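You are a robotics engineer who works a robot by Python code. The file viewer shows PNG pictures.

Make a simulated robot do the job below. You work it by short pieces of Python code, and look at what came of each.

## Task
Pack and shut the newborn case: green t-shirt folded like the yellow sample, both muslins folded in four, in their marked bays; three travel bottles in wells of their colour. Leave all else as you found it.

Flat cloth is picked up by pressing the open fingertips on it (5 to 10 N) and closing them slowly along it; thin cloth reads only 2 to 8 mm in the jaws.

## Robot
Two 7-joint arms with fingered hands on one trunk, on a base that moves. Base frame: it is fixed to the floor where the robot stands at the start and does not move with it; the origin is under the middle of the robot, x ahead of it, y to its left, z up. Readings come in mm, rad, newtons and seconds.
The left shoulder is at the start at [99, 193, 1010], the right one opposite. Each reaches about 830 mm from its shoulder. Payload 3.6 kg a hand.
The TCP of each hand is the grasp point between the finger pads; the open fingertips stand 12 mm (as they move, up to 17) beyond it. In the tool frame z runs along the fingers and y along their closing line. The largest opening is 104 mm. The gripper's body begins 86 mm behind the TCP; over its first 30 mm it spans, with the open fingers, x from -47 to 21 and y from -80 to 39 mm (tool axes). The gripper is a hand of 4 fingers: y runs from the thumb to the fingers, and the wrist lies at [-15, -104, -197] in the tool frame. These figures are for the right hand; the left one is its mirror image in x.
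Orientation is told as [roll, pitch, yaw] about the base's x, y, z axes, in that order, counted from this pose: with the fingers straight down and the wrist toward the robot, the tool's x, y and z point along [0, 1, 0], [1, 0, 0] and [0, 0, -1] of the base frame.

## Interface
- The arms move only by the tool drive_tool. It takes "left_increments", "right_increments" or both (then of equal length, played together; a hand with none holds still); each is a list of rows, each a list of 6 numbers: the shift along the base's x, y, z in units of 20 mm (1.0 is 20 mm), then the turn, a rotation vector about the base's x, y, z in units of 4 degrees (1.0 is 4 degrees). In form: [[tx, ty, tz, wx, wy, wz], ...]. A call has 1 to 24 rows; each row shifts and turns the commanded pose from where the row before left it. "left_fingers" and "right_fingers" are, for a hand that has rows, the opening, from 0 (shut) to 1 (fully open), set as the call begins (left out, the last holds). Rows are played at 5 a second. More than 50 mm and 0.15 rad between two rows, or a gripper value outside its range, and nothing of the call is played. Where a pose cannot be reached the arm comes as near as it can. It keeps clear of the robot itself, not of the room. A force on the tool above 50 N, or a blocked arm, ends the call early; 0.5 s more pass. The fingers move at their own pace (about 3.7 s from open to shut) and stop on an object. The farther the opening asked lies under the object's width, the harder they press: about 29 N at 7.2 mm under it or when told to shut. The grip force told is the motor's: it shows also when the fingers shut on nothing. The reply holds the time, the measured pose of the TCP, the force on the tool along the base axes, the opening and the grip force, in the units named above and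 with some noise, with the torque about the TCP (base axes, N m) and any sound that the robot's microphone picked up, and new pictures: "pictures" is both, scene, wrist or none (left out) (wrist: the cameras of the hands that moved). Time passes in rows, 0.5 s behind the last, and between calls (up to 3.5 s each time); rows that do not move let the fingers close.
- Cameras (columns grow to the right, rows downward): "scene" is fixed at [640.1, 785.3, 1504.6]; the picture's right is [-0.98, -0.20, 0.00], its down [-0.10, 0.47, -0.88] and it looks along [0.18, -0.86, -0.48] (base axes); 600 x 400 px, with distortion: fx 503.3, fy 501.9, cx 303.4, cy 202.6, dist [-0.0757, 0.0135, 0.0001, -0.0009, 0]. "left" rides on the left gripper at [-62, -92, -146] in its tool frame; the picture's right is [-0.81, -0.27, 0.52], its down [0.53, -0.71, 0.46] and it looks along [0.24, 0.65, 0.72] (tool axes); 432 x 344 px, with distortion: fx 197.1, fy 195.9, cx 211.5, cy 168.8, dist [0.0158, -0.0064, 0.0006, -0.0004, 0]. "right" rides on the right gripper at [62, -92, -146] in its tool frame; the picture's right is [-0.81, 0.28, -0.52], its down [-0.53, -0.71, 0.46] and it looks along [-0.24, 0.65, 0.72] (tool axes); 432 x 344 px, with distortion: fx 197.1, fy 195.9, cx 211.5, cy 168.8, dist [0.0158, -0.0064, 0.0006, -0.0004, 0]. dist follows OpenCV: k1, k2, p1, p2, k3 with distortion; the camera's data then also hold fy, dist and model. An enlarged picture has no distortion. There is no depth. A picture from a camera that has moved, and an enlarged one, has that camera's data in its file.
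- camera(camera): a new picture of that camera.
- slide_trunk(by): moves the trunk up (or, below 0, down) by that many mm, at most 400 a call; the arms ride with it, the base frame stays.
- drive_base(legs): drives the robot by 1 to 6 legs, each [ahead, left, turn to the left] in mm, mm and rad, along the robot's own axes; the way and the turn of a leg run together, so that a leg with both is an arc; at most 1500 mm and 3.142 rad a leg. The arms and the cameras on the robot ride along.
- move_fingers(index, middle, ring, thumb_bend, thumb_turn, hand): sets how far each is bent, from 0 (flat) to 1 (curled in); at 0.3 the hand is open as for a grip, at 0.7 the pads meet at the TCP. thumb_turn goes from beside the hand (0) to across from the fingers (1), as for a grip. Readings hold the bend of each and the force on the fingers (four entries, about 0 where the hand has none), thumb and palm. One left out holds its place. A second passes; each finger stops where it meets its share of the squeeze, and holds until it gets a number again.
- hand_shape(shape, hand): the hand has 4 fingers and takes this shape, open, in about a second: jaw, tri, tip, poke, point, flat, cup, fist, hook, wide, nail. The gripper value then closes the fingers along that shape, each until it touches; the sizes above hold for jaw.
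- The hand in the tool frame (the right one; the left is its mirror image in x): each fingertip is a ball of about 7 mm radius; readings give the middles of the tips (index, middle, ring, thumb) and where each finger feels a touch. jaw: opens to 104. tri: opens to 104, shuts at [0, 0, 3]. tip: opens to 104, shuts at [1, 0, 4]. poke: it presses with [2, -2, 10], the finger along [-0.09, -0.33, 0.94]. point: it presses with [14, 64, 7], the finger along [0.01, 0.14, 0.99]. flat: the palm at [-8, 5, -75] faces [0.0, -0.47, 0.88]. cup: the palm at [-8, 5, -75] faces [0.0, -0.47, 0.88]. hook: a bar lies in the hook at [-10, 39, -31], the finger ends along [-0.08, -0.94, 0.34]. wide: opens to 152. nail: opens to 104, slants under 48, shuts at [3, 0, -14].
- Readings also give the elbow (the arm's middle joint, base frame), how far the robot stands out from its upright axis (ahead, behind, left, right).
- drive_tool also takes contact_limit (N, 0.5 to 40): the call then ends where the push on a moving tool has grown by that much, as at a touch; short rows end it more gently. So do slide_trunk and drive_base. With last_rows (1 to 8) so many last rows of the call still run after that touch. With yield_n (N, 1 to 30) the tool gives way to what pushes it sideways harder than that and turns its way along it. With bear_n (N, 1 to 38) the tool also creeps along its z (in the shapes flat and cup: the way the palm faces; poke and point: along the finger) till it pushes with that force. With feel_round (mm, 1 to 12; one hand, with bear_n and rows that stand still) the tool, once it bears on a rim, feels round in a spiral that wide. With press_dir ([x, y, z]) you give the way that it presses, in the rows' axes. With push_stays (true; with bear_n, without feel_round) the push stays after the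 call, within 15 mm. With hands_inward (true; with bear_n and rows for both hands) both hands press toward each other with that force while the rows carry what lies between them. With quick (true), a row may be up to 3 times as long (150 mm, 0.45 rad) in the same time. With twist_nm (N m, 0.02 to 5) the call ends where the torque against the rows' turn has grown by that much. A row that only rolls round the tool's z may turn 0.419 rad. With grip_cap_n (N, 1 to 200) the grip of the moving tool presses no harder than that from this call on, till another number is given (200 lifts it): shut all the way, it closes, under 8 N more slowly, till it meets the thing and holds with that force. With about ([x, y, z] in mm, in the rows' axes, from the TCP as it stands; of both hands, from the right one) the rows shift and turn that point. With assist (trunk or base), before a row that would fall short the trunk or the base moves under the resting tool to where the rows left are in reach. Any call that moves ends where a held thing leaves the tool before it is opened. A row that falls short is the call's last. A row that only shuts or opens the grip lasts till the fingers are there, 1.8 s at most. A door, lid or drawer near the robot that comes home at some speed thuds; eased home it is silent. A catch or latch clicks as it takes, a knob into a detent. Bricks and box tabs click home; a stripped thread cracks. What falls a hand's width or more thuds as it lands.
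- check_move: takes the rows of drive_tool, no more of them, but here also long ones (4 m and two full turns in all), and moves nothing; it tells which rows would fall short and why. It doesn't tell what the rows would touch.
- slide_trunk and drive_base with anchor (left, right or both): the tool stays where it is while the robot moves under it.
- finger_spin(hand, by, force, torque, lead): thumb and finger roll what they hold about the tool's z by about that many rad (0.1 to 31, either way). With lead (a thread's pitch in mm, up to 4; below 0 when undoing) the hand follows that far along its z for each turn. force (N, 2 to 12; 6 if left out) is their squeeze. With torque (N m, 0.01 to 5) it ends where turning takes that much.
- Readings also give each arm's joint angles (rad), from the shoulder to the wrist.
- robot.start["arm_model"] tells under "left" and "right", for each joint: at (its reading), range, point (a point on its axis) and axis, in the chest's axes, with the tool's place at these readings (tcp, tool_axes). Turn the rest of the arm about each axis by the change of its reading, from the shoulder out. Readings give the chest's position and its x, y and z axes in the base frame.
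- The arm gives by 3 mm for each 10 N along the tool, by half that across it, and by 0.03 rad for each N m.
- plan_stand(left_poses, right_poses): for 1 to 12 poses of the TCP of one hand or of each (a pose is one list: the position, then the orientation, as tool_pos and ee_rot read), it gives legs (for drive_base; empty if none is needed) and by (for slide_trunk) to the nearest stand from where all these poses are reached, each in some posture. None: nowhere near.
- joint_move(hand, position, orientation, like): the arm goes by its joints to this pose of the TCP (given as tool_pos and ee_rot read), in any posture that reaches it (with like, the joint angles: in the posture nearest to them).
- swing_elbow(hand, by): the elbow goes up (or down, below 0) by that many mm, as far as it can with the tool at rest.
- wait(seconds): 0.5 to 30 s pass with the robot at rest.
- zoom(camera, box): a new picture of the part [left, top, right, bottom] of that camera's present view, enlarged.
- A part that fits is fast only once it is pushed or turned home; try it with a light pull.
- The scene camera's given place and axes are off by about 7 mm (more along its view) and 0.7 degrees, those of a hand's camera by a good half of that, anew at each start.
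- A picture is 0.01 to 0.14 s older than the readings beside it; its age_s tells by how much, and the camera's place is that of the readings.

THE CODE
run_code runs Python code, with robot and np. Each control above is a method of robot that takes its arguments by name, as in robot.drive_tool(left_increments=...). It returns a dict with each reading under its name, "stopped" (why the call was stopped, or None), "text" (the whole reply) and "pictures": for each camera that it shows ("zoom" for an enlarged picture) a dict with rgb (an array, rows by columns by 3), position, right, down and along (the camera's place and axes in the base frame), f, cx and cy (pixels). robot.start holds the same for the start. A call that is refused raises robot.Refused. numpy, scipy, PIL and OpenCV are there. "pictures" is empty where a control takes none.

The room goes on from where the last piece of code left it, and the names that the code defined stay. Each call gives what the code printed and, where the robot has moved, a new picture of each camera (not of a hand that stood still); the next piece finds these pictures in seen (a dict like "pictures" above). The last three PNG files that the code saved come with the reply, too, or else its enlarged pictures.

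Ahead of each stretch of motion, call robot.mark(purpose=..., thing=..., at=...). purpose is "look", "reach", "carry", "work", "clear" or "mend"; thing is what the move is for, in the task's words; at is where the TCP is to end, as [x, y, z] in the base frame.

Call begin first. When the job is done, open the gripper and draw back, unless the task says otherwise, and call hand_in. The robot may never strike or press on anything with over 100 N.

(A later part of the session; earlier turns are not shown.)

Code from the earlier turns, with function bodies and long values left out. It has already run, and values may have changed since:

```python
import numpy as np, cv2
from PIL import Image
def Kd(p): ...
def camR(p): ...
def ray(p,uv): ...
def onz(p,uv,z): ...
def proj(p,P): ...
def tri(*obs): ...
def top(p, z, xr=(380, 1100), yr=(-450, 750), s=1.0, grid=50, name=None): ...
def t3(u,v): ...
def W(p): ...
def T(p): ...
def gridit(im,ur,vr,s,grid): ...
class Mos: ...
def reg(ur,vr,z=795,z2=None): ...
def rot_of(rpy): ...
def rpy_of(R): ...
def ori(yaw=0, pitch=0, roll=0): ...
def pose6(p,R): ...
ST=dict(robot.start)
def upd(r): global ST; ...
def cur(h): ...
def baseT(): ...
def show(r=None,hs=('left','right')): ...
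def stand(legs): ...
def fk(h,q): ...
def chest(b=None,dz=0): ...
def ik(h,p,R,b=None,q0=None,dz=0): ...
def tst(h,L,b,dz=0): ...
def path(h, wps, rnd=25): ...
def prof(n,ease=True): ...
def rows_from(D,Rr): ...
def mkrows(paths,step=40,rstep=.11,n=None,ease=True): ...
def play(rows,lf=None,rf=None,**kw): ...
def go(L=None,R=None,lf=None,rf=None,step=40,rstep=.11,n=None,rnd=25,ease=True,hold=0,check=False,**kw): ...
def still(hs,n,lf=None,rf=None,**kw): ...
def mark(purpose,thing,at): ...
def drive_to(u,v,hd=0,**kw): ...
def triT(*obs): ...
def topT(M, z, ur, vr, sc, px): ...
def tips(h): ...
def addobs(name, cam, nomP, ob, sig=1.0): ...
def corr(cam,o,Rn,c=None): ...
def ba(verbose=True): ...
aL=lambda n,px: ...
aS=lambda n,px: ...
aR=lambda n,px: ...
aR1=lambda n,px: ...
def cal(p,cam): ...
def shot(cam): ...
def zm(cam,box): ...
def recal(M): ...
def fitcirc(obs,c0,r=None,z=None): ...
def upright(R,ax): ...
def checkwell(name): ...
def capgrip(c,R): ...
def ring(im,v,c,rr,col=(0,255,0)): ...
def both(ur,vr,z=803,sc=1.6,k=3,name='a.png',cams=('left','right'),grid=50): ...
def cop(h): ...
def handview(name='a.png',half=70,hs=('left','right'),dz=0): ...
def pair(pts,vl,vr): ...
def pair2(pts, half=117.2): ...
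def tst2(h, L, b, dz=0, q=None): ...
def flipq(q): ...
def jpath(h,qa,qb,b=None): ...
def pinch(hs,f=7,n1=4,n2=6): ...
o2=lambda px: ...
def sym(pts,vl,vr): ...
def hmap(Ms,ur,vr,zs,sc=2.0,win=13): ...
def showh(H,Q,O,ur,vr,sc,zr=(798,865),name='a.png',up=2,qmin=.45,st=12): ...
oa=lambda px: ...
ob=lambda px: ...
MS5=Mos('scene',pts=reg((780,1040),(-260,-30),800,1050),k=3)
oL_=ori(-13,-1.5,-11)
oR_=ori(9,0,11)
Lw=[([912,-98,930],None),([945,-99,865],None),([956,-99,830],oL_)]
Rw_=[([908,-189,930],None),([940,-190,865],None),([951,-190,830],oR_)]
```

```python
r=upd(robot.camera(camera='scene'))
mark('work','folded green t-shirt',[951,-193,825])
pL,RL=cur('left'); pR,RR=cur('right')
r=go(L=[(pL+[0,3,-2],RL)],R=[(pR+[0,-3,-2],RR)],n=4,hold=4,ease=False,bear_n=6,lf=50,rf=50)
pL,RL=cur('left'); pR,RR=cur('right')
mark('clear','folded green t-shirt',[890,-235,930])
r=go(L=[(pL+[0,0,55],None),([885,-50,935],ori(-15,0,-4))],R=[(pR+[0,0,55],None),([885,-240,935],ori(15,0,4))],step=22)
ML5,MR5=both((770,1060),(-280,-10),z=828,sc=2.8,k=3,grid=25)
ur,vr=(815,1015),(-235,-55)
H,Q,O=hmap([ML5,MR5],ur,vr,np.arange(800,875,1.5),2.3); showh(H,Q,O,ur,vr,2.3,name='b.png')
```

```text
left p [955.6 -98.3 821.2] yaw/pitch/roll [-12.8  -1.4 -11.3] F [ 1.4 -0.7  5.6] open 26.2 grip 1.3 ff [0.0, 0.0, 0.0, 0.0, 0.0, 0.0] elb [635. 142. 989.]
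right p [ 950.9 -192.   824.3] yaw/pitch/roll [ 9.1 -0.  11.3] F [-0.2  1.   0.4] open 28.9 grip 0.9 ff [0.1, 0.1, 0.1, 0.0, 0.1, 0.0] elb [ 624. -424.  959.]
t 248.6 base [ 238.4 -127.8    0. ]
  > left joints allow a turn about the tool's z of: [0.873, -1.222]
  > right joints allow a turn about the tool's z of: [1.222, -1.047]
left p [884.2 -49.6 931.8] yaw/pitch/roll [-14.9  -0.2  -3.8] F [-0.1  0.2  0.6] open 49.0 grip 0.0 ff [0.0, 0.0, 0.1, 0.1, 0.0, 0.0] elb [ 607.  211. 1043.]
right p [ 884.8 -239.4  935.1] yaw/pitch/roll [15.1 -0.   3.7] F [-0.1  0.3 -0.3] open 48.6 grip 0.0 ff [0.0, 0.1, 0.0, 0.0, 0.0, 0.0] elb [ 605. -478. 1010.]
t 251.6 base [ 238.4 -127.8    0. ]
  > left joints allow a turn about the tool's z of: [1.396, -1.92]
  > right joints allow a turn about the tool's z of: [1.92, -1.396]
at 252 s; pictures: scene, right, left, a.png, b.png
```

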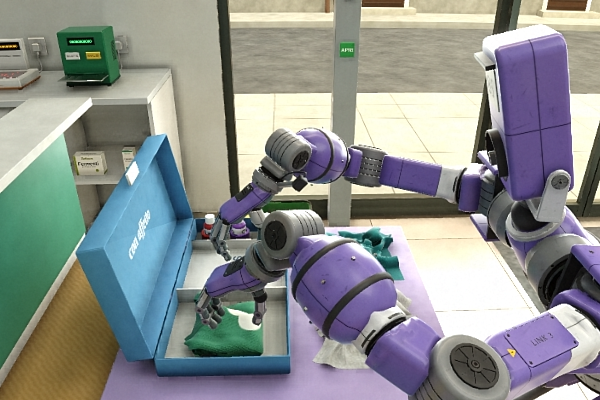

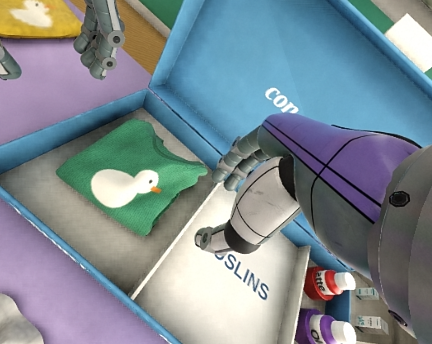

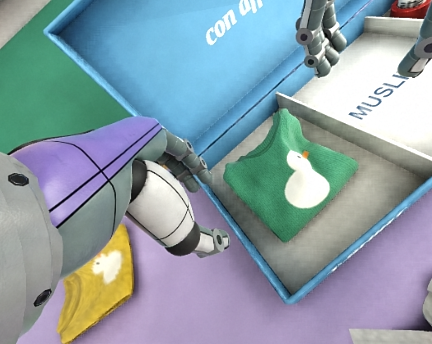

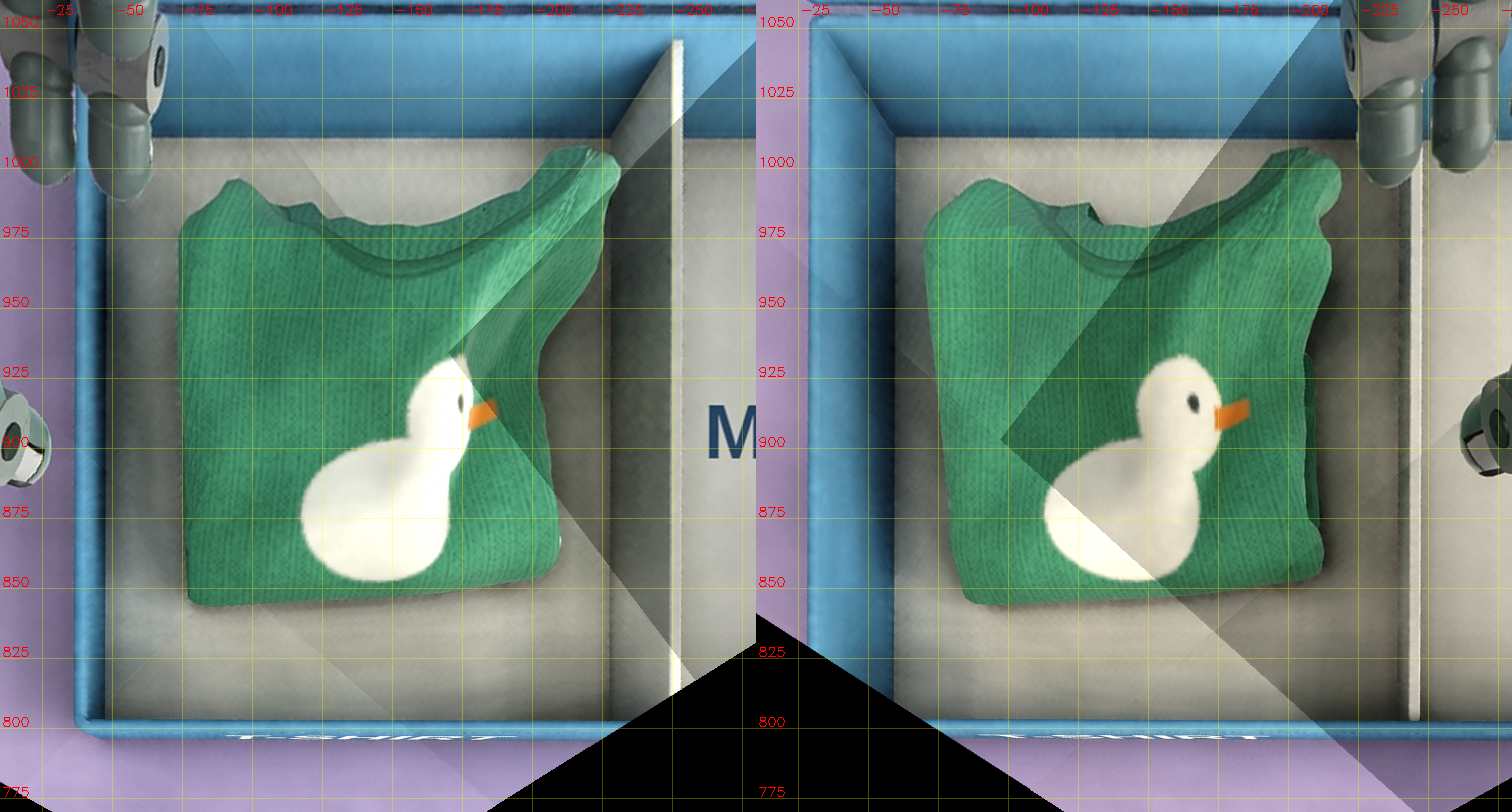

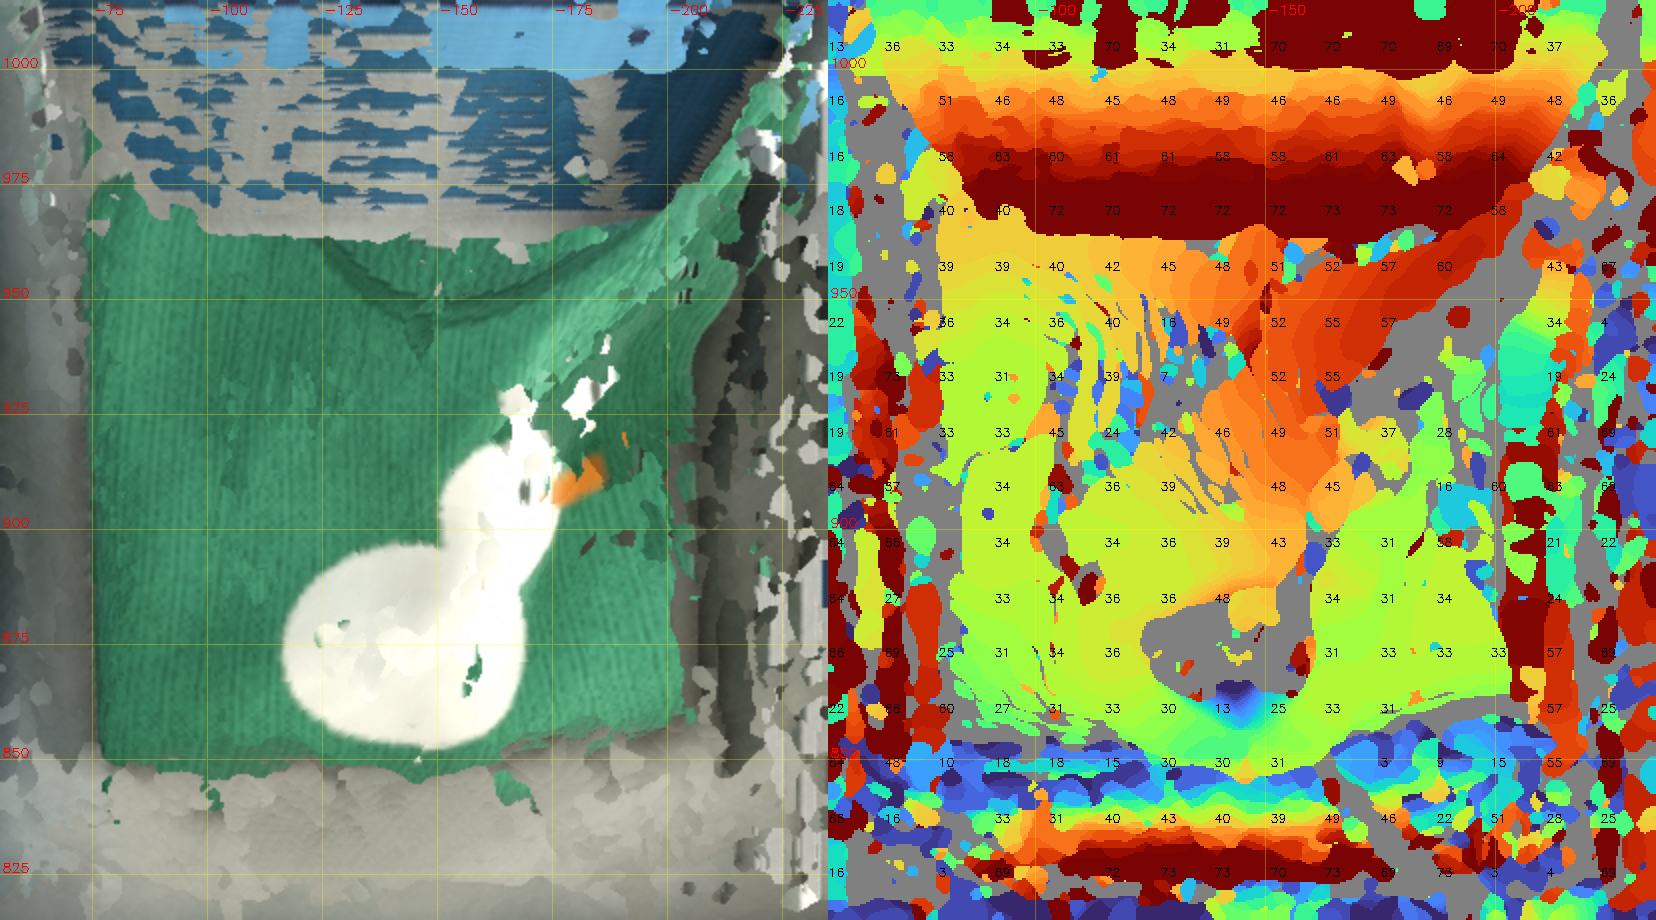

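```python
MS5=Mos('scene',pts=reg((820,1030),(-240,-50),800,880),k=6); vs=MS5.view([925,-146,830],120,1200,'a.png')
a=ML5.view([950,-150,835],90,900); b_=MR5.view([950,-140,835],90,900)
Image.fromarray(np.hstack([a['rgb'],b_['rgb']])).save('b.png')
```

```text
at 252 s; pictures: a.png, b.png
```

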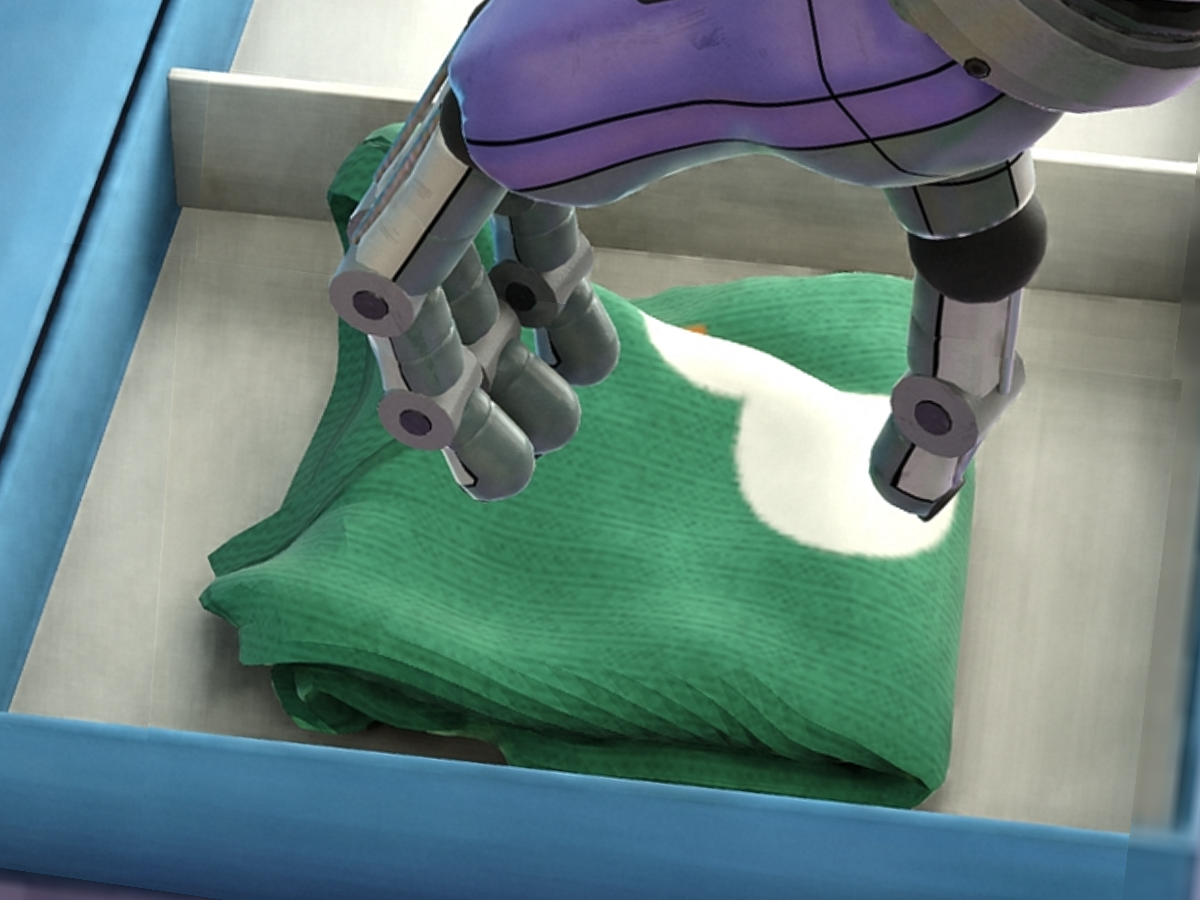

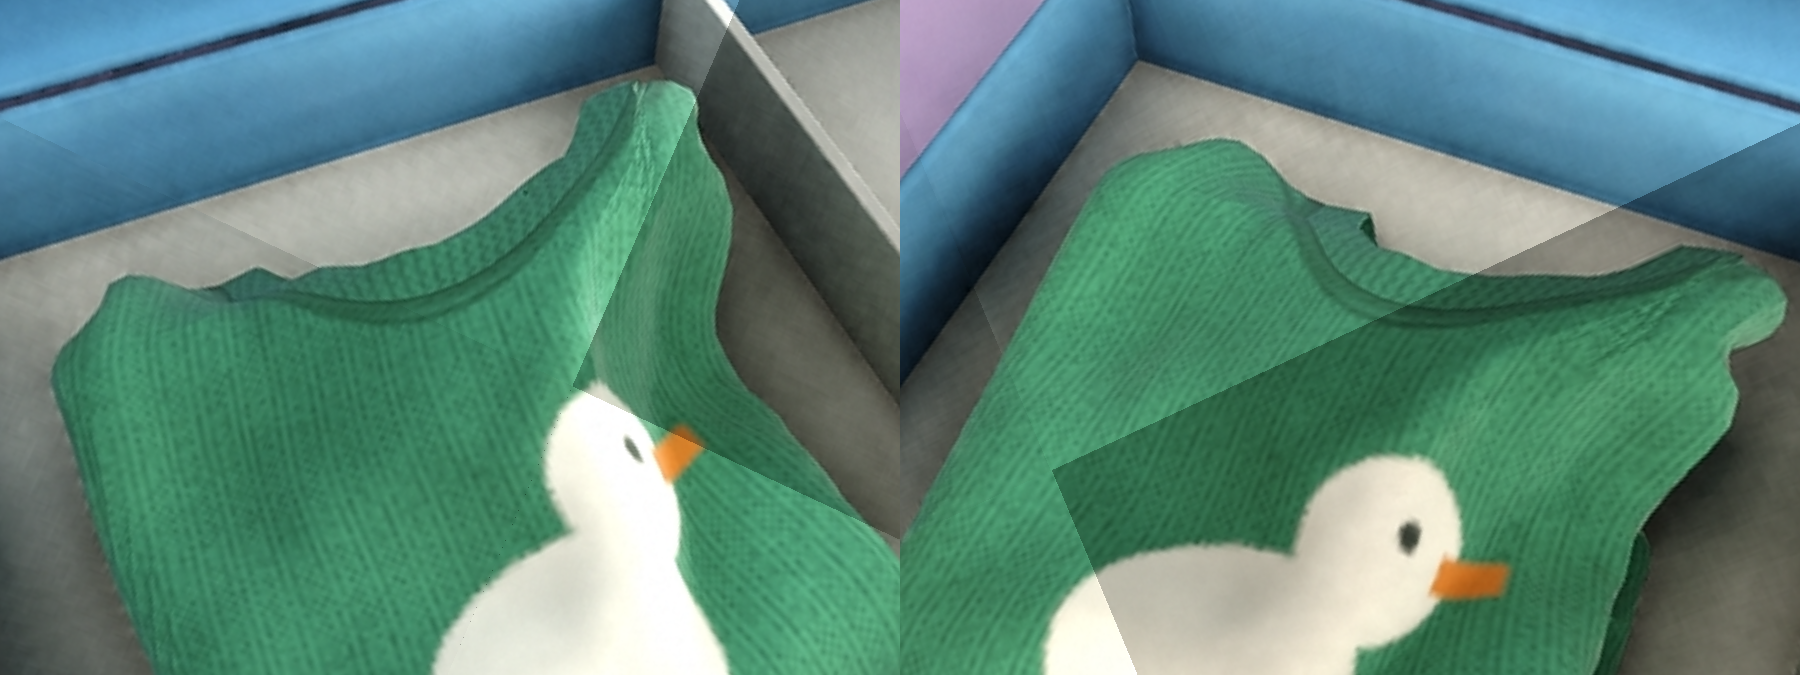

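```python
mark('mend','hem of the green t-shirt',[940,-285,885])
Lw=[([872,-122,885],None),([868,-128,862],ori(-30,0))]; Rw_=[([935,-290,890],ori(75,25))]
go(L=Lw,R=Rw_,step=25,check=True)
r=go(L=Lw,R=Rw_,step=25,lf=20,rf=0)
MS5=Mos('scene',pts=reg((820,1030),(-240,-50),800,880),k=6); vs=MS5.view([950,-130,830],100,1100,'a.png')
MR5=Mos('right',pts=reg((820,1030),(-240,-50),800,880),k=4); vr_=MR5.view([945,-190,828],100,1100,'b.png')
```

```text
12 rows: every row is in reach
left fingertips at the last pose, as now bent (base frame): [[901.0, 76.0, 858.0], [906.0, 92.0, 858.0], [910.0, 108.0, 862.0], [840.0, 99.0, 859.0]]
right fingertips at the last pose, as now bent (base frame): [[972.0, -20.0, 900.0], [989.0, -20.0, 900.0], [1006.0, -21.0, 904.0], [977.0, -79.0, 874.0]]
left p [ 866.9 -128.   862.7] yaw/pitch/roll [-30.    0.3   0.1] F [0.  0.  0.3] open 20.1 grip 0.0 ff [0.0, 0.0, 0.0, 0.0, 0.0, 0.0] elb [ 625.  175. 1012.]
right p [ 934.3 -290.1  890.5] yaw/pitch/roll [74.9 25.1  0.1] F [ 0.2  0.5 -0.4] open 0.0 grip 3.2 ff [0.0, 0.0, 0.0, 0.0, 0.0, 0.1] elb [ 619. -444.  974.]
t 255.2 base [ 238.4 -127.8    0. ]
  > left joints allow a turn about the tool's z of: [1.396, -2.094]
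  > right joints allow a turn about the tool's z of: [3.142, 0.0]
at 255 s; pictures: scene, right, left, a.png, b.png
```

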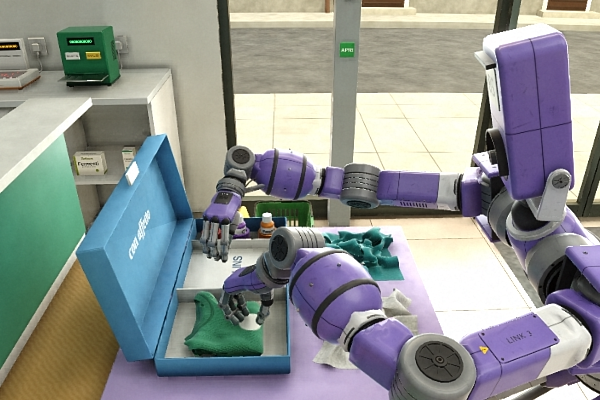

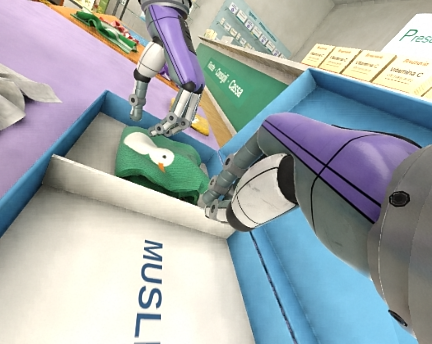

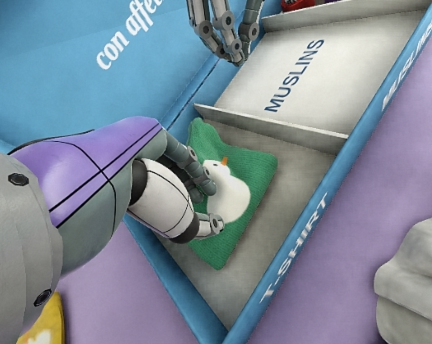

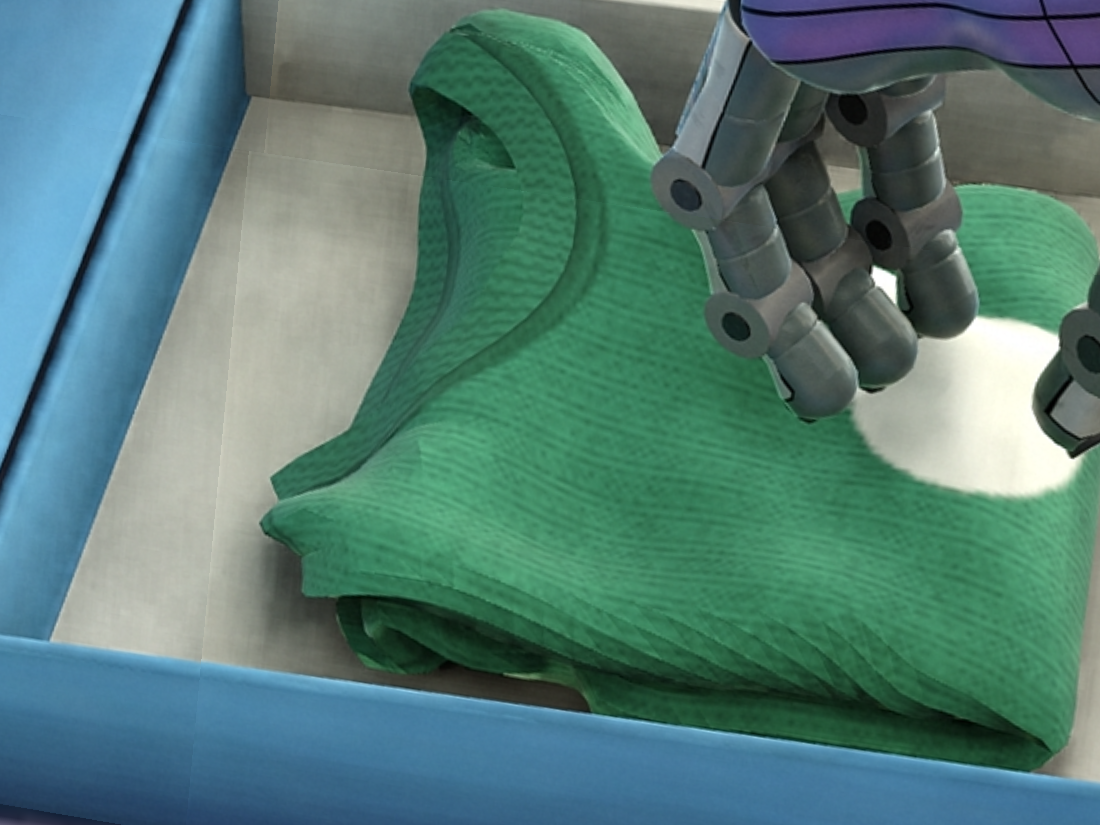

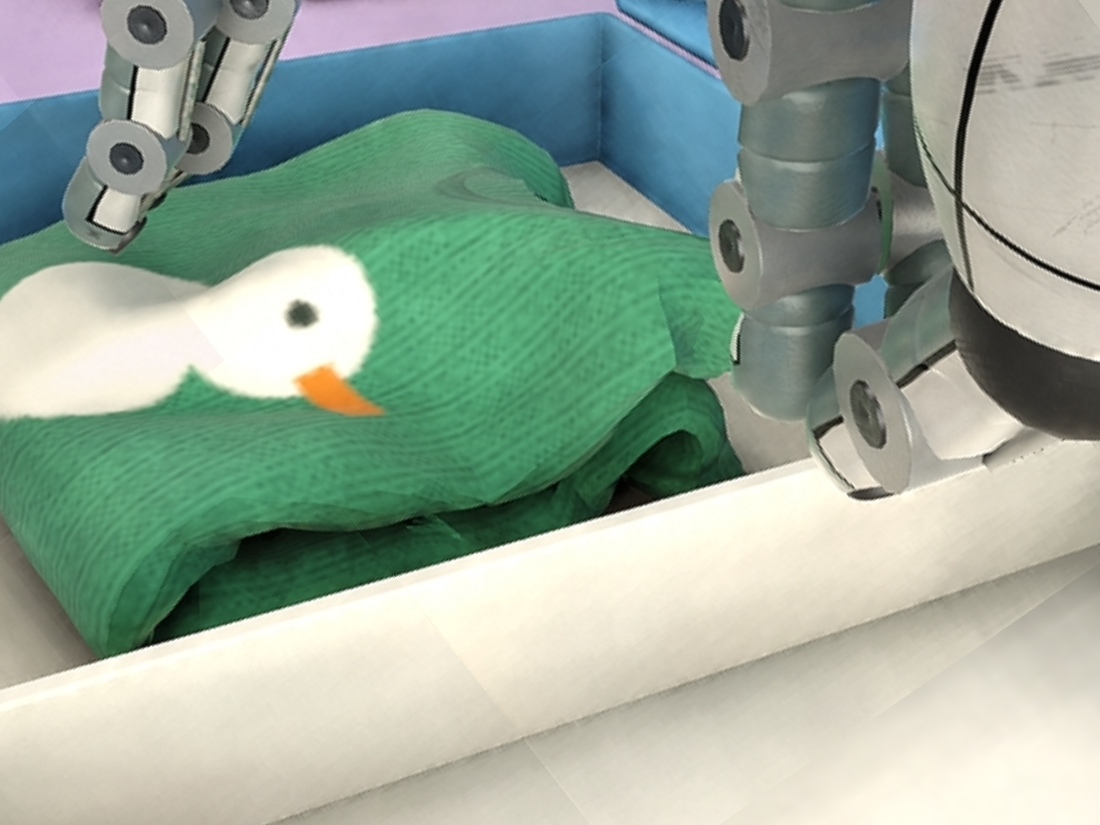

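```python
def onv(p,uv,v):
    o,d=ray(p,uv); o=T(o); d=T(d); return (o+d*(v-o[1])/d[1]).round(1)
for n,uv in [('apex in',(685,432)),('near foot',(592,515)),('far outer',(738,468)),('top',(690,376)),('hole',(650,480)),('fold',(105,655))]: print('R',n,onv(vr_,uv,-207),onv(vr_,uv,-200))
for n,uv in [('near foot',(590,710)),('apex',(500,668)),('curl',(400,672)),('curl tip',(445,660)),('far outer',(338,612)),('shoulder',(303,595)),('fold',(1045,765))]: print('L',n,onv(vs,uv,-76))
print(triT((vr_,(301,313)),(ML5.base,tuple(proj(ML5.base,W([1060-402/2.8,-10-461/2.8,828]))[0]))))
```

```text
R apex in [ 963.4 -207.   828.3] [ 967.8 -200.   823.1]
R near foot [ 944.9 -207.   816. ] [ 948.7 -200.   810.4]
R far outer [ 975.3 -207.   817.1] [ 980.  -200.   811.6]
R top [ 963.8 -207.   839.7] [ 968.2 -200.   834.9]
R hole [ 956.6 -207.   820. ] [ 960.7 -200.   814.6]
R fold [ 858.5 -207.   816.1] [ 859.3 -200.   810.5]
L near foot [932.7 -76.  809.9]
L apex [948.9 -76.  817.4]
L curl [966.9 -76.  813.1]
L curl tip [958.7 -76.  817.6]
L far outer [977.8 -76.  826. ]
L shoulder [984. -76. 829.]
L fold [852.  -76.  811.2]
(array([ 906.6, -167.6,  846.7]), [0.2, 0.2])
at 255 s; pictures: none, as the robot has not moved
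```

```python
Rh=ori(80,42); THR=np.array([0,-59,2.5])
def tcp_for(tip,R,off): return np.array(tip,float)-T(R@off)
a0=tcp_for([953,-226,846],Rh,THR); print(a0)
Lw=[([868,-112,852],ori(-5,0)),([868,-112,827],ori(-5,0))]; Rw_=[(a0+[0,-8,20],Rh),(a0,Rh)]
go(L=Lw,R=Rw_,step=14,check=True)
r=go(L=Lw,R=Rw_,step=14,rf=104,hold=2)
print(tips('right').round(1))
MR5=Mos('right',pts=reg((880,1030),(-250,-130),800,870),k=3); vr_=MR5.view([958,-205,822],70,1000,'b.png')
```

```text
[ 960.32321566 -184.46798016  887.33656784]
11 rows: right hand would fall short: row 7, 8, 11 (row 7: the arm is stretched; short by 4.0 mm and 0.017 rad; the last pose is in reach with the trunk moved by -50.0 mm; with assist the robot looks for a place from which the rows are in reach)
left fingertips at the last pose, as now bent (base frame): [[886.0, 103.0, 822.0], [884.0, 120.0, 822.0], [881.0, 136.0, 826.0], [851.0, 103.0, 824.0]]
right fingertips at the last pose, as now bent (base frame): [[969.0, 63.0, 887.0], [987.0, 62.0, 887.0], [1004.0, 62.0, 890.0], [976.0, 55.0, 882.0]]
left p [ 868.  -114.2  850.9] yaw/pitch/roll [-6.2  0.1 -0.3] F [-0.2 -0.1  0.6] open 20.1 grip 0.0 ff [0.0, 0.0, 0.0, 0.1, 0.0, 0.0] elb [ 628.  166. 1014.]
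right p [ 952.7 -216.4  903.4] yaw/pitch/roll [78.5 37.7 -0.1] F [ 0.2  0.7 -0.9] open 98.4 grip 0.1 ff [0.1, 0.1, 0.0, 0.0, 0.0, 0.0] elb [ 643. -365. 1012.]
t 257.2 base [ 238.4 -127.8    0. ]
  > right hand out of reach, approached as far as the arm can: row 7 (row 7: the arm is stretched; short by 4.0 mm and 0.017 rad)
  > left joints allow a turn about the tool's z of: [1.745, -1.745]
  > right joints allow a turn about the tool's z of: [0.0, 0.0]
[[ 955.6 -167.8  937.1]
 [ 973.5 -170.3  935.7]
 [ 988.6 -175.1  940.4]
 [ 943.6 -260.9  865.3]]
at 257 s; pictures: scene, right, left, b.png
```

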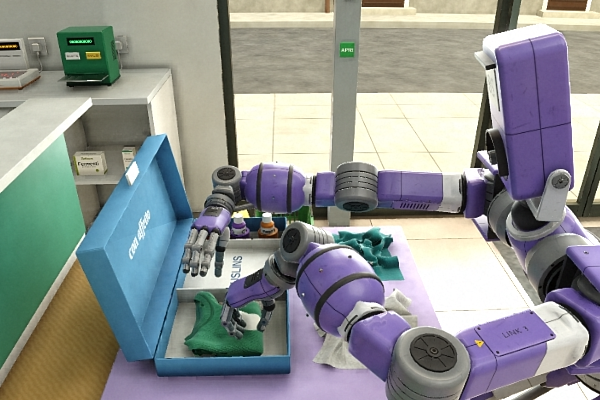

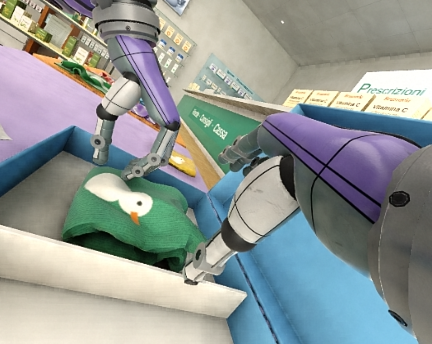

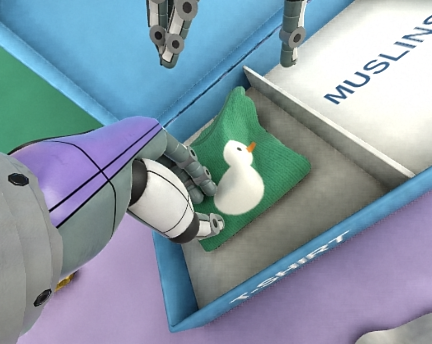

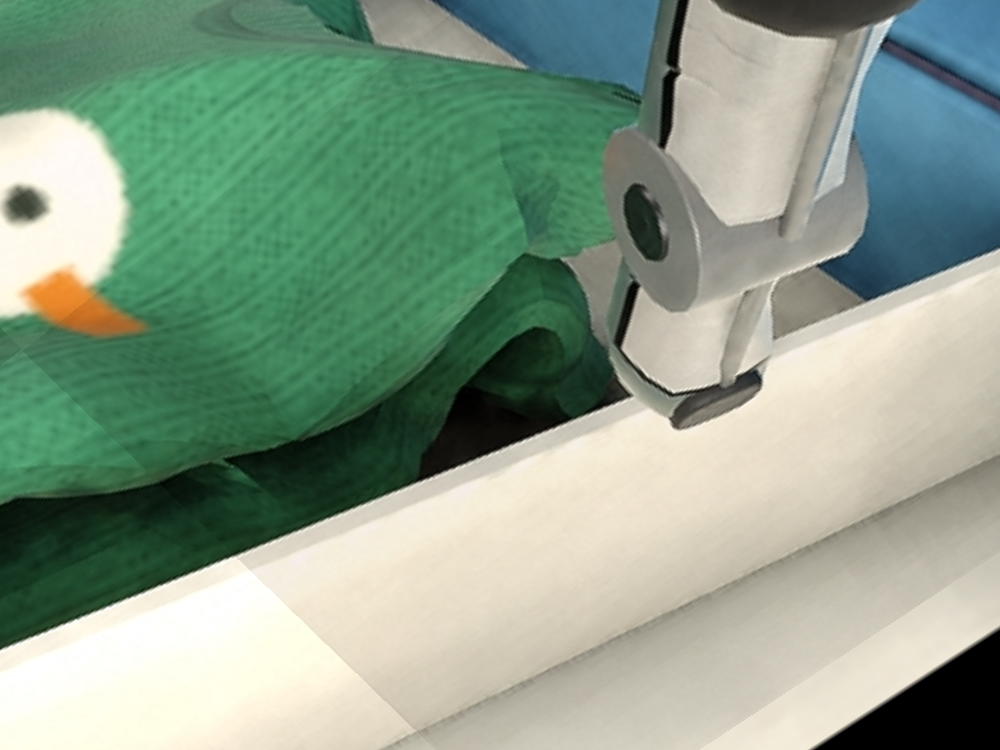

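```python
r=drive_to(313,-128,0,anchor='both')
for n,uv in [('apex in',(535,328)),('near foot',(420,475)),('hole',(470,430)),('tuck tip',(470,385)),('far foot',(565,415))]: print('R',n,onv(vr_,uv,-207),onv(vr_,uv,-200),onv(vr_,uv,-185))
a0=tcp_for([948,-222,838],Rh,THR); a1=tcp_for([953,-193,813.5],Rh,THR); a2=tcp_for([1003,-193,813.5],Rh,THR)
Lw=[([868,-112,827],ori(-5,0))]
go(R=[(a0,Rh),(a1,Rh),(a2,Rh)],step=14,check=True)
```

```text
left p [ 867.5 -113.6  851.7] yaw/pitch/roll [-6.2 -0.3 -0.3] F [0.  0.1 0.3] open 20.1 grip 0.0 ff [0.0, 0.0, 0.0, 0.1, 0.0, 0.0] elb [ 631.  166. 1015.]
right p [ 953.6 -216.7  903.3] yaw/pitch/roll [78.5 37.6 -0.1] F [ 0.4  0.6 -1. ] open 98.4 grip 0.1 ff [0.0, 0.1, 0.0, 0.0, 0.1, 0.0] elb [ 646. -357. 1023.]
t 258.1 base [ 2.374e+02 -1.342e+02 -1.000e-01]
  > cut short: leg 1
R apex in [ 962.4 -207.   829.5] [ 967.2 -200.   823.6] [ 977.3 -185.   811. ]
R near foot [ 943.5 -207.   811.7] [ 947.4 -200.   805. ] [ 955.7 -185.   790.6]
R hole [ 951.7 -207.   816.2] [ 956.  -200.   809.7] [ 965.1 -185.   795.7]
R tuck tip [ 951.8 -207.   824. ] [ 956.1 -200.   817.8] [ 965.2 -185.   804.6]
R far foot [ 967.9 -207.   812. ] [ 972.9 -200.   805.3] [ 983.6 -185.   791. ]
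11 rows: right hand would fall short: row 4, 6, 7, 8, 9, 10, 11 (row 4: the arm is stretched; short by 6.0 mm and 0.017 rad; no clear posture reaches the last pose from here; it does with the base 100.0 mm ahead and 0.0 to the left and the trunk moved by -150.0; with assist the robot looks for a place from which the rows are in reach)
right fingertips at the last pose, as now bent (base frame): [[1007.0, 148.0, 892.0], [1024.0, 150.0, 891.0], [1040.0, 149.0, 895.0], [1020.0, 60.0, 814.0]]
at 258 s; pictures: scene
```

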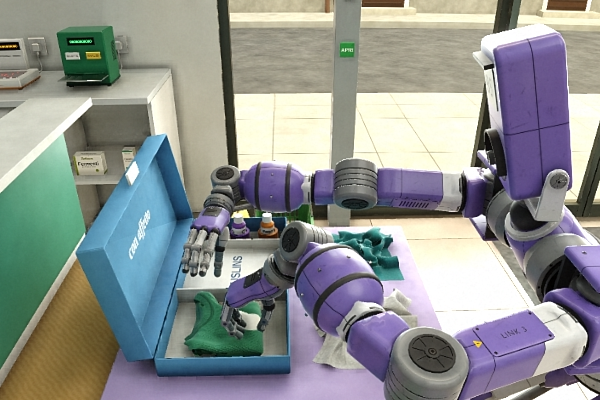

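```python
print(r['text'][-700:], r['stopped'])
for yw,pt in [(60,42),(55,40),(50,40)]:
    Rh=ori(yw,pt); a0=tcp_for([940,-222,838],Rh,THR); a1=tcp_for([953,-195,813.5],Rh,THR); a2=tcp_for([1000,-195,813.5],Rh,THR)
    print(yw,pt); go(R=[(a0,Rh),(a1,Rh),(a2,Rh)],step=14,check=True)
```

```text
ght_ft_force: [0.2, 0.7, -1.0]
right_moment: [0.04, 0.03, 0.06]
right_opening: 98.4
right_grasp_force: 0.1
right_shape: jaw
right_bend: [0.3, 0.3, 0.3, 0.33, 0.97]
right_finger forces: [0.0, 0.1, 0.0, 0.0, 0.1, 0.0]
right_fingertips: [[6.8, 58.8, 2.8], [-11.2, 58.8, 4.6], [-27.0, 60.3, -0.1], [0.0, -59.2, 2.4]]
right_joint angles: [2.185, 0.166, -0.71, 0.024, 2.019, -1.518, -1.576]
right_elbow: [714.0, -186.0, 1023.0]
trunk travel left (down, up): [-240.0, 297.0]
robot x, y, heading: [263.2, -71.4, 0.247]
stands out: [760.0, 290.0, 360.0, 350.0]
chest position: [341.6, -47.6, 1024.3]
chest axes: [[0.7714, 0.1949, -0.6058], [-0.245, 0.9695, -0.0001], [0.5873, 0.1485, 0.7956]]
cut short: leg 1 None
60 42
11 rows: right hand would fall short: row 1, 2, 3, 4, 6, 7, 8, 9, 10, 11 (row 1: joint 4 at its end (1 is at the shoulder); short by 4.0 mm and 0.035 rad; another posture of the arm reaches the last pose; with assist the robot looks for a place from which the rows are in reach)
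right fingertips at the last pose, as now bent (base frame): [[1035.0, 144.0, 892.0], [1052.0, 140.0, 891.0], [1067.0, 134.0, 895.0], [1017.0, 57.0, 814.0]]
55 40
12 rows: right hand would fall short: row 2, 3, 4, 5, 7, 8, 9, 10, 11, 12 (row 2: joint 4 at its end (1 is at the shoulder); short by 7.0 mm and 0.07 rad; another posture of the arm reaches the last pose; with assist the robot looks for a place from which the rows are in reach)
right fingertips at the last pose, as now bent (base frame): [[1044.0, 145.0, 889.0], [1060.0, 139.0, 888.0], [1074.0, 132.0, 892.0], [1017.0, 57.0, 814.0]]
50 40
13 rows: right hand would fall short: row 2, 3, 4, 5, 6, 8, 9, 10, 11, 12, 13 (row 2: joint 4 at its end (1 is at the shoulder); short by 5.0 mm and 0.07 rad; another posture of the arm reaches the last pose; with assist the robot looks for a place from which the rows are in reach)
right fingertips at the last pose, as now bent (base frame): [[1051.0, 142.0, 889.0], [1067.0, 135.0, 888.0], [1081.0, 127.0, 892.0], [1017.0, 57.0, 814.0]]
at 258 s; pictures: scene
```

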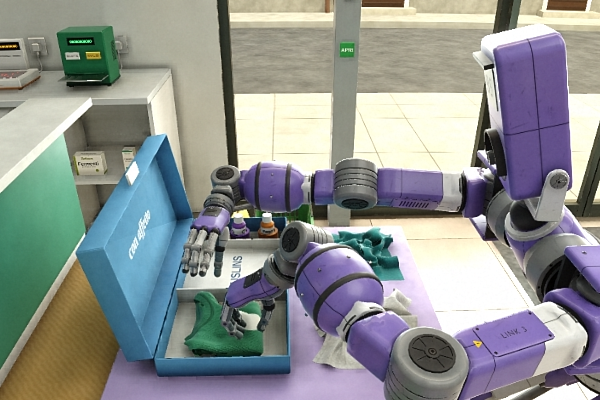

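```python
pR,RR=cur('right'); pL,RL=cur('left')
Rh=ori(72,42)
go(R=[(pR+[-75,0,5],ori(72,38))],L=[(pL+[-20,0,22],None),(pL+[-75,0,25],RL)],step=20,check=True)
q,e,el,m=ik('right',pR+[-75,0,5],ori(72,38),q0=[2.1,.4,-1.1,.9,2.0,-1.4,-1.0]); print(q.round(2),e,el)
jpath('right',np.array(ST['right_joint angles']),q)
```

```text
6 rows: right hand would fall short: row 1, 2, 3, 4, 5, 6 (row 1: joint 4 at its end (1 is at the shoulder); short by 8.0 mm and 0.017 rad; another posture of the arm reaches the last pose; with assist the robot looks for a place from which the rows are in reach)
left fingertips at the last pose, as now bent (base frame): [[814.0, 82.0, 873.0], [812.0, 99.0, 872.0], [809.0, 116.0, 876.0], [778.0, 83.0, 874.0]]
right fingertips at the last pose, as now bent (base frame): [[902.0, 55.0, 942.0], [919.0, 55.0, 942.0], [935.0, 52.0, 945.0], [902.0, -38.0, 870.0]]
[ 1.78  0.72 -0.86  1.36  2.14 -0.98 -0.98] 0.0 [ 568. -512.  923.]
0.0 tcp [ 954. -217.  903.] z [ 0.12  0.6  -0.79] cam [ 860. -363.  963.] wrist [ 927. -419.  996.] elb [ 646. -357. 1023.]
0.12 tcp [ 964. -229.  908.] z [ 0.16  0.58 -0.8 ] cam [ 864. -370.  967.] wrist [ 928. -428. 1002.] elb [ 643. -378. 1007.]
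0.25 tcp [ 970. -237.  912.] z [ 0.19  0.57 -0.8 ] cam [ 864. -375.  970.] wrist [ 925. -435. 1006.] elb [ 638. -398.  992.]
0.38 tcp [ 969. -243.  915.] z [ 0.22  0.56 -0.8 ] cam [ 859. -377.  973.] wrist [ 918. -439. 1010.] elb [ 631. -419.  977.]
0.5 tcp [ 963. -244.  917.] z [ 0.23  0.56 -0.8 ] cam [ 849. -377.  974.] wrist [ 907. -439. 1012.] elb [ 622. -439.  964.]
0.62 tcp [ 951. -242.  917.] z [ 0.24  0.56 -0.79] cam [ 836. -374.  974.] wrist [ 893. -437. 1011.] elb [ 611. -458.  951.]
0.75 tcp [ 933. -237.  916.] z [ 0.24  0.56 -0.79] cam [ 818. -368.  973.] wrist [ 876. -432. 1009.] elb [ 598. -477.  940.]
0.88 tcp [ 909. -228.  913.] z [ 0.22  0.57 -0.79] cam [ 796. -361.  970.] wrist [ 854. -424. 1005.] elb [ 584. -495.  931.]
1.0 tcp [ 879. -217.  908.] z [ 0.19  0.59 -0.79] cam [ 770. -352.  967.] wrist [ 830. -415.  999.] elb [ 568. -512.  923.]
at 258 s; pictures: scene
```

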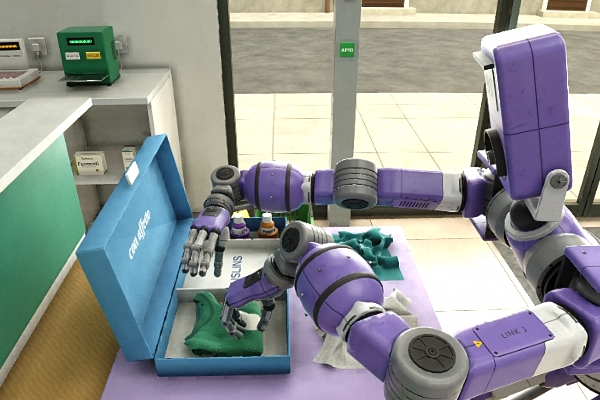

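```python
tp_=[915,-240,915]; R_=ori(72,38)
q,e,el,m=ik('right',tp_,R_,q0=[2.15,.6,-1.35,1.1,2.3,-1.1,-1.1]); print(q.round(2),e,el)
jpath('right',np.array(ST['right_joint angles']),q)
P6=pose6(tp_,R_)
r=upd(robot.joint_move(hand='right',position=P6[:3],orientation=P6[3:],like=[float(a) for a in q])); show(r); print(ST['right_joint angles'])
r=drive_to(315,-134,0,anchor='both'); print(ST['right_joint angles'])
Rh=ori(72,42); a0=tcp_for([944,-222,838],Rh,THR); a1=tcp_for([953,-194,813.5],Rh,THR); a2=tcp_for([1000,-194,813.5],Rh,THR)
go(R=[(a0,Rh),(a1,Rh),(a2,Rh)],step=14,check=True)
```

```text
[ 2.02  0.7  -1.18  1.09  2.47 -1.   -1.21] 0.0 [ 587. -505.  971.]
0.0 tcp [ 954. -217.  903.] z [ 0.12  0.6  -0.79] cam [ 860. -363.  963.] wrist [ 927. -419.  996.] elb [ 646. -357. 1023.]
0.12 tcp [ 967. -233.  917.] z [ 0.19  0.58 -0.79] cam [ 865. -374.  974.] wrist [ 928. -432. 1011.] elb [ 644. -376. 1015.]
0.25 tcp [ 975. -245.  929.] z [ 0.23  0.57 -0.79] cam [ 866. -382.  983.] wrist [ 925. -442. 1022.] elb [ 640. -396. 1008.]
0.38 tcp [ 977. -252.  937.] z [ 0.27  0.56 -0.79] cam [ 863. -386.  989.] wrist [ 920. -448. 1030.] elb [ 634. -415. 1001.]
0.5 tcp [ 974. -256.  941.] z [ 0.28  0.55 -0.78] cam [ 858. -388.  992.] wrist [ 914. -450. 1034.] elb [ 627. -434.  994.]
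0.62 tcp [ 966. -256.  941.] z [ 0.28  0.55 -0.78] cam [ 849. -387.  992.] wrist [ 905. -450. 1033.] elb [ 619. -452.  987.]
0.75 tcp [ 954. -252.  936.] z [ 0.27  0.56 -0.78] cam [ 838. -385.  989.] wrist [ 894. -447. 1028.] elb [ 610. -470.  981.]
0.88 tcp [ 937. -247.  927.] z [ 0.24  0.57 -0.79] cam [ 823. -380.  982.] wrist [ 882. -443. 1019.] elb [ 599. -488.  976.]
1.0 tcp [ 915. -240.  915.] z [ 0.19  0.59 -0.79] cam [ 806. -375.  973.] wrist [ 866. -438. 1006.] elb [ 587. -505.  971.]
left p [ 867.6 -113.8  851.6] yaw/pitch/roll [-6.2 -0.3 -0.3] F [-0.4  0.1  0.1] open 20.1 grip 0.1 ff [0.0, 0.0, 0.0, 0.0, 0.1, 0.1] elb [ 631.  166. 1015.]
right p [ 915.2 -239.4  915.1] yaw/pitch/roll [72.1 38.1 -0.1] F [ 0.3  0.9 -0.7] open 98.8 grip 0.1 ff [0.0, 0.0, 0.0, 0.1, 0.0, 0.1] elb [ 588. -501.  960.]
t 260.3 base [ 2.373e+02 -1.342e+02 -1.000e-01]
[1.963, 0.682, -1.07, 1.086, 2.368, -1.037, -1.173]
left p [ 866.8 -113.4  851.4] yaw/pitch/roll [-6.  -0.3 -0.3] F [-0.2  0.   0.4] open 20.1 grip 0.0 ff [0.0, 0.0, 0.1, 0.0, 0.1, 0.1] elb [ 697.  192. 1011.]
right p [ 914.9 -239.1  915.5] yaw/pitch/roll [72.4 38.1 -0.1] F [ 0.4  0.5 -0.4] open 98.8 grip 0.0 ff [0.0, 0.0, 0.1, 0.1, 0.1, 0.0] elb [ 610. -560.  954.]
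t 262.6 base [ 3.109e+02 -1.291e+02  1.000e-01]
[1.859, 0.941, -1.063, 1.557, 2.363, -0.85, -1.035]
14 rows: every row is in reach
right fingertips at the last pose, as now bent (base frame): [[1017.0, 147.0, 892.0], [1034.0, 146.0, 891.0], [1050.0, 143.0, 895.0], [1017.0, 58.0, 814.0]]
at 263 s; pictures: scene, right
```

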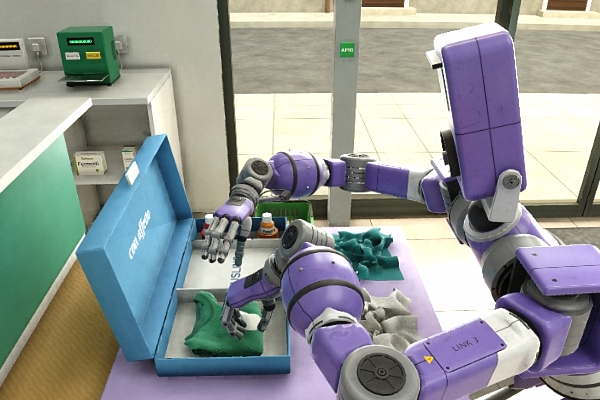

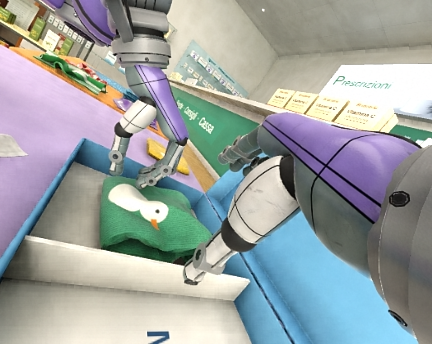

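```python
r=upd(robot.swing_elbow(hand='right',by=90)); show(r,('right',))
r=go(L=[([868,-112,827],ori(-5,0))],R=[(a0+[-8,-12,16],None),(a0,Rh)],step=14)
print(tips('right').round(1)[3])
def rview(c,half=70,name='b.png',h='right',n=1000):
    c=np.array(c,float); M=Mos(h,pts=W(c+half*np.array([[a,b,d] for a in(-1,1) for b in (-1,1) for d in (-.4,.4)])),k=3 if h!='scene' else 6); return M.view(c,half,n,name)
vr_=rview([958,-205,822])
```

```text
right p [ 915.7 -239.1  915.6] yaw/pitch/roll [72.3 38.2 -0.2] F [ 0.5  0.8 -0.6] open 98.8 grip 0.0 ff [0.0, 0.1, 0.0, 0.0, 0.0, 0.0] elb [ 609. -567. 1021.]
t 263.8 base [ 3.111e+02 -1.290e+02  1.000e-01]
  > right hand out of reach, approached as far as the arm can: row 1
left p [ 867.6 -112.6  827.3] yaw/pitch/roll [-5.  -0.3 -0.3] F [-0.2 -0.   1.6] open 20.1 grip 0.1 ff [0.0, 0.0, 0.0, 0.0, 0.0, 0.0] elb [697. 193. 998.]
right p [ 956.6 -181.6  878.4] yaw/pitch/roll [72.1 41.8  0.1] F [ 0.7  0.6 -0.6] open 98.8 grip 0.0 ff [0.0, 0.1, 0.0, 0.1, 0.1, 0.1] elb [ 650. -520.  951.]
t 265.8 base [ 3.111e+02 -1.290e+02  1.000e-01]
  > left joints allow a turn about the tool's z of: [3.491, -2.443]
  > right joints allow a turn about the tool's z of: [1.047, -1.396]
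[ 943.5 -222.1  837.1]
at 266 s; pictures: scene, right, left, b.png
```

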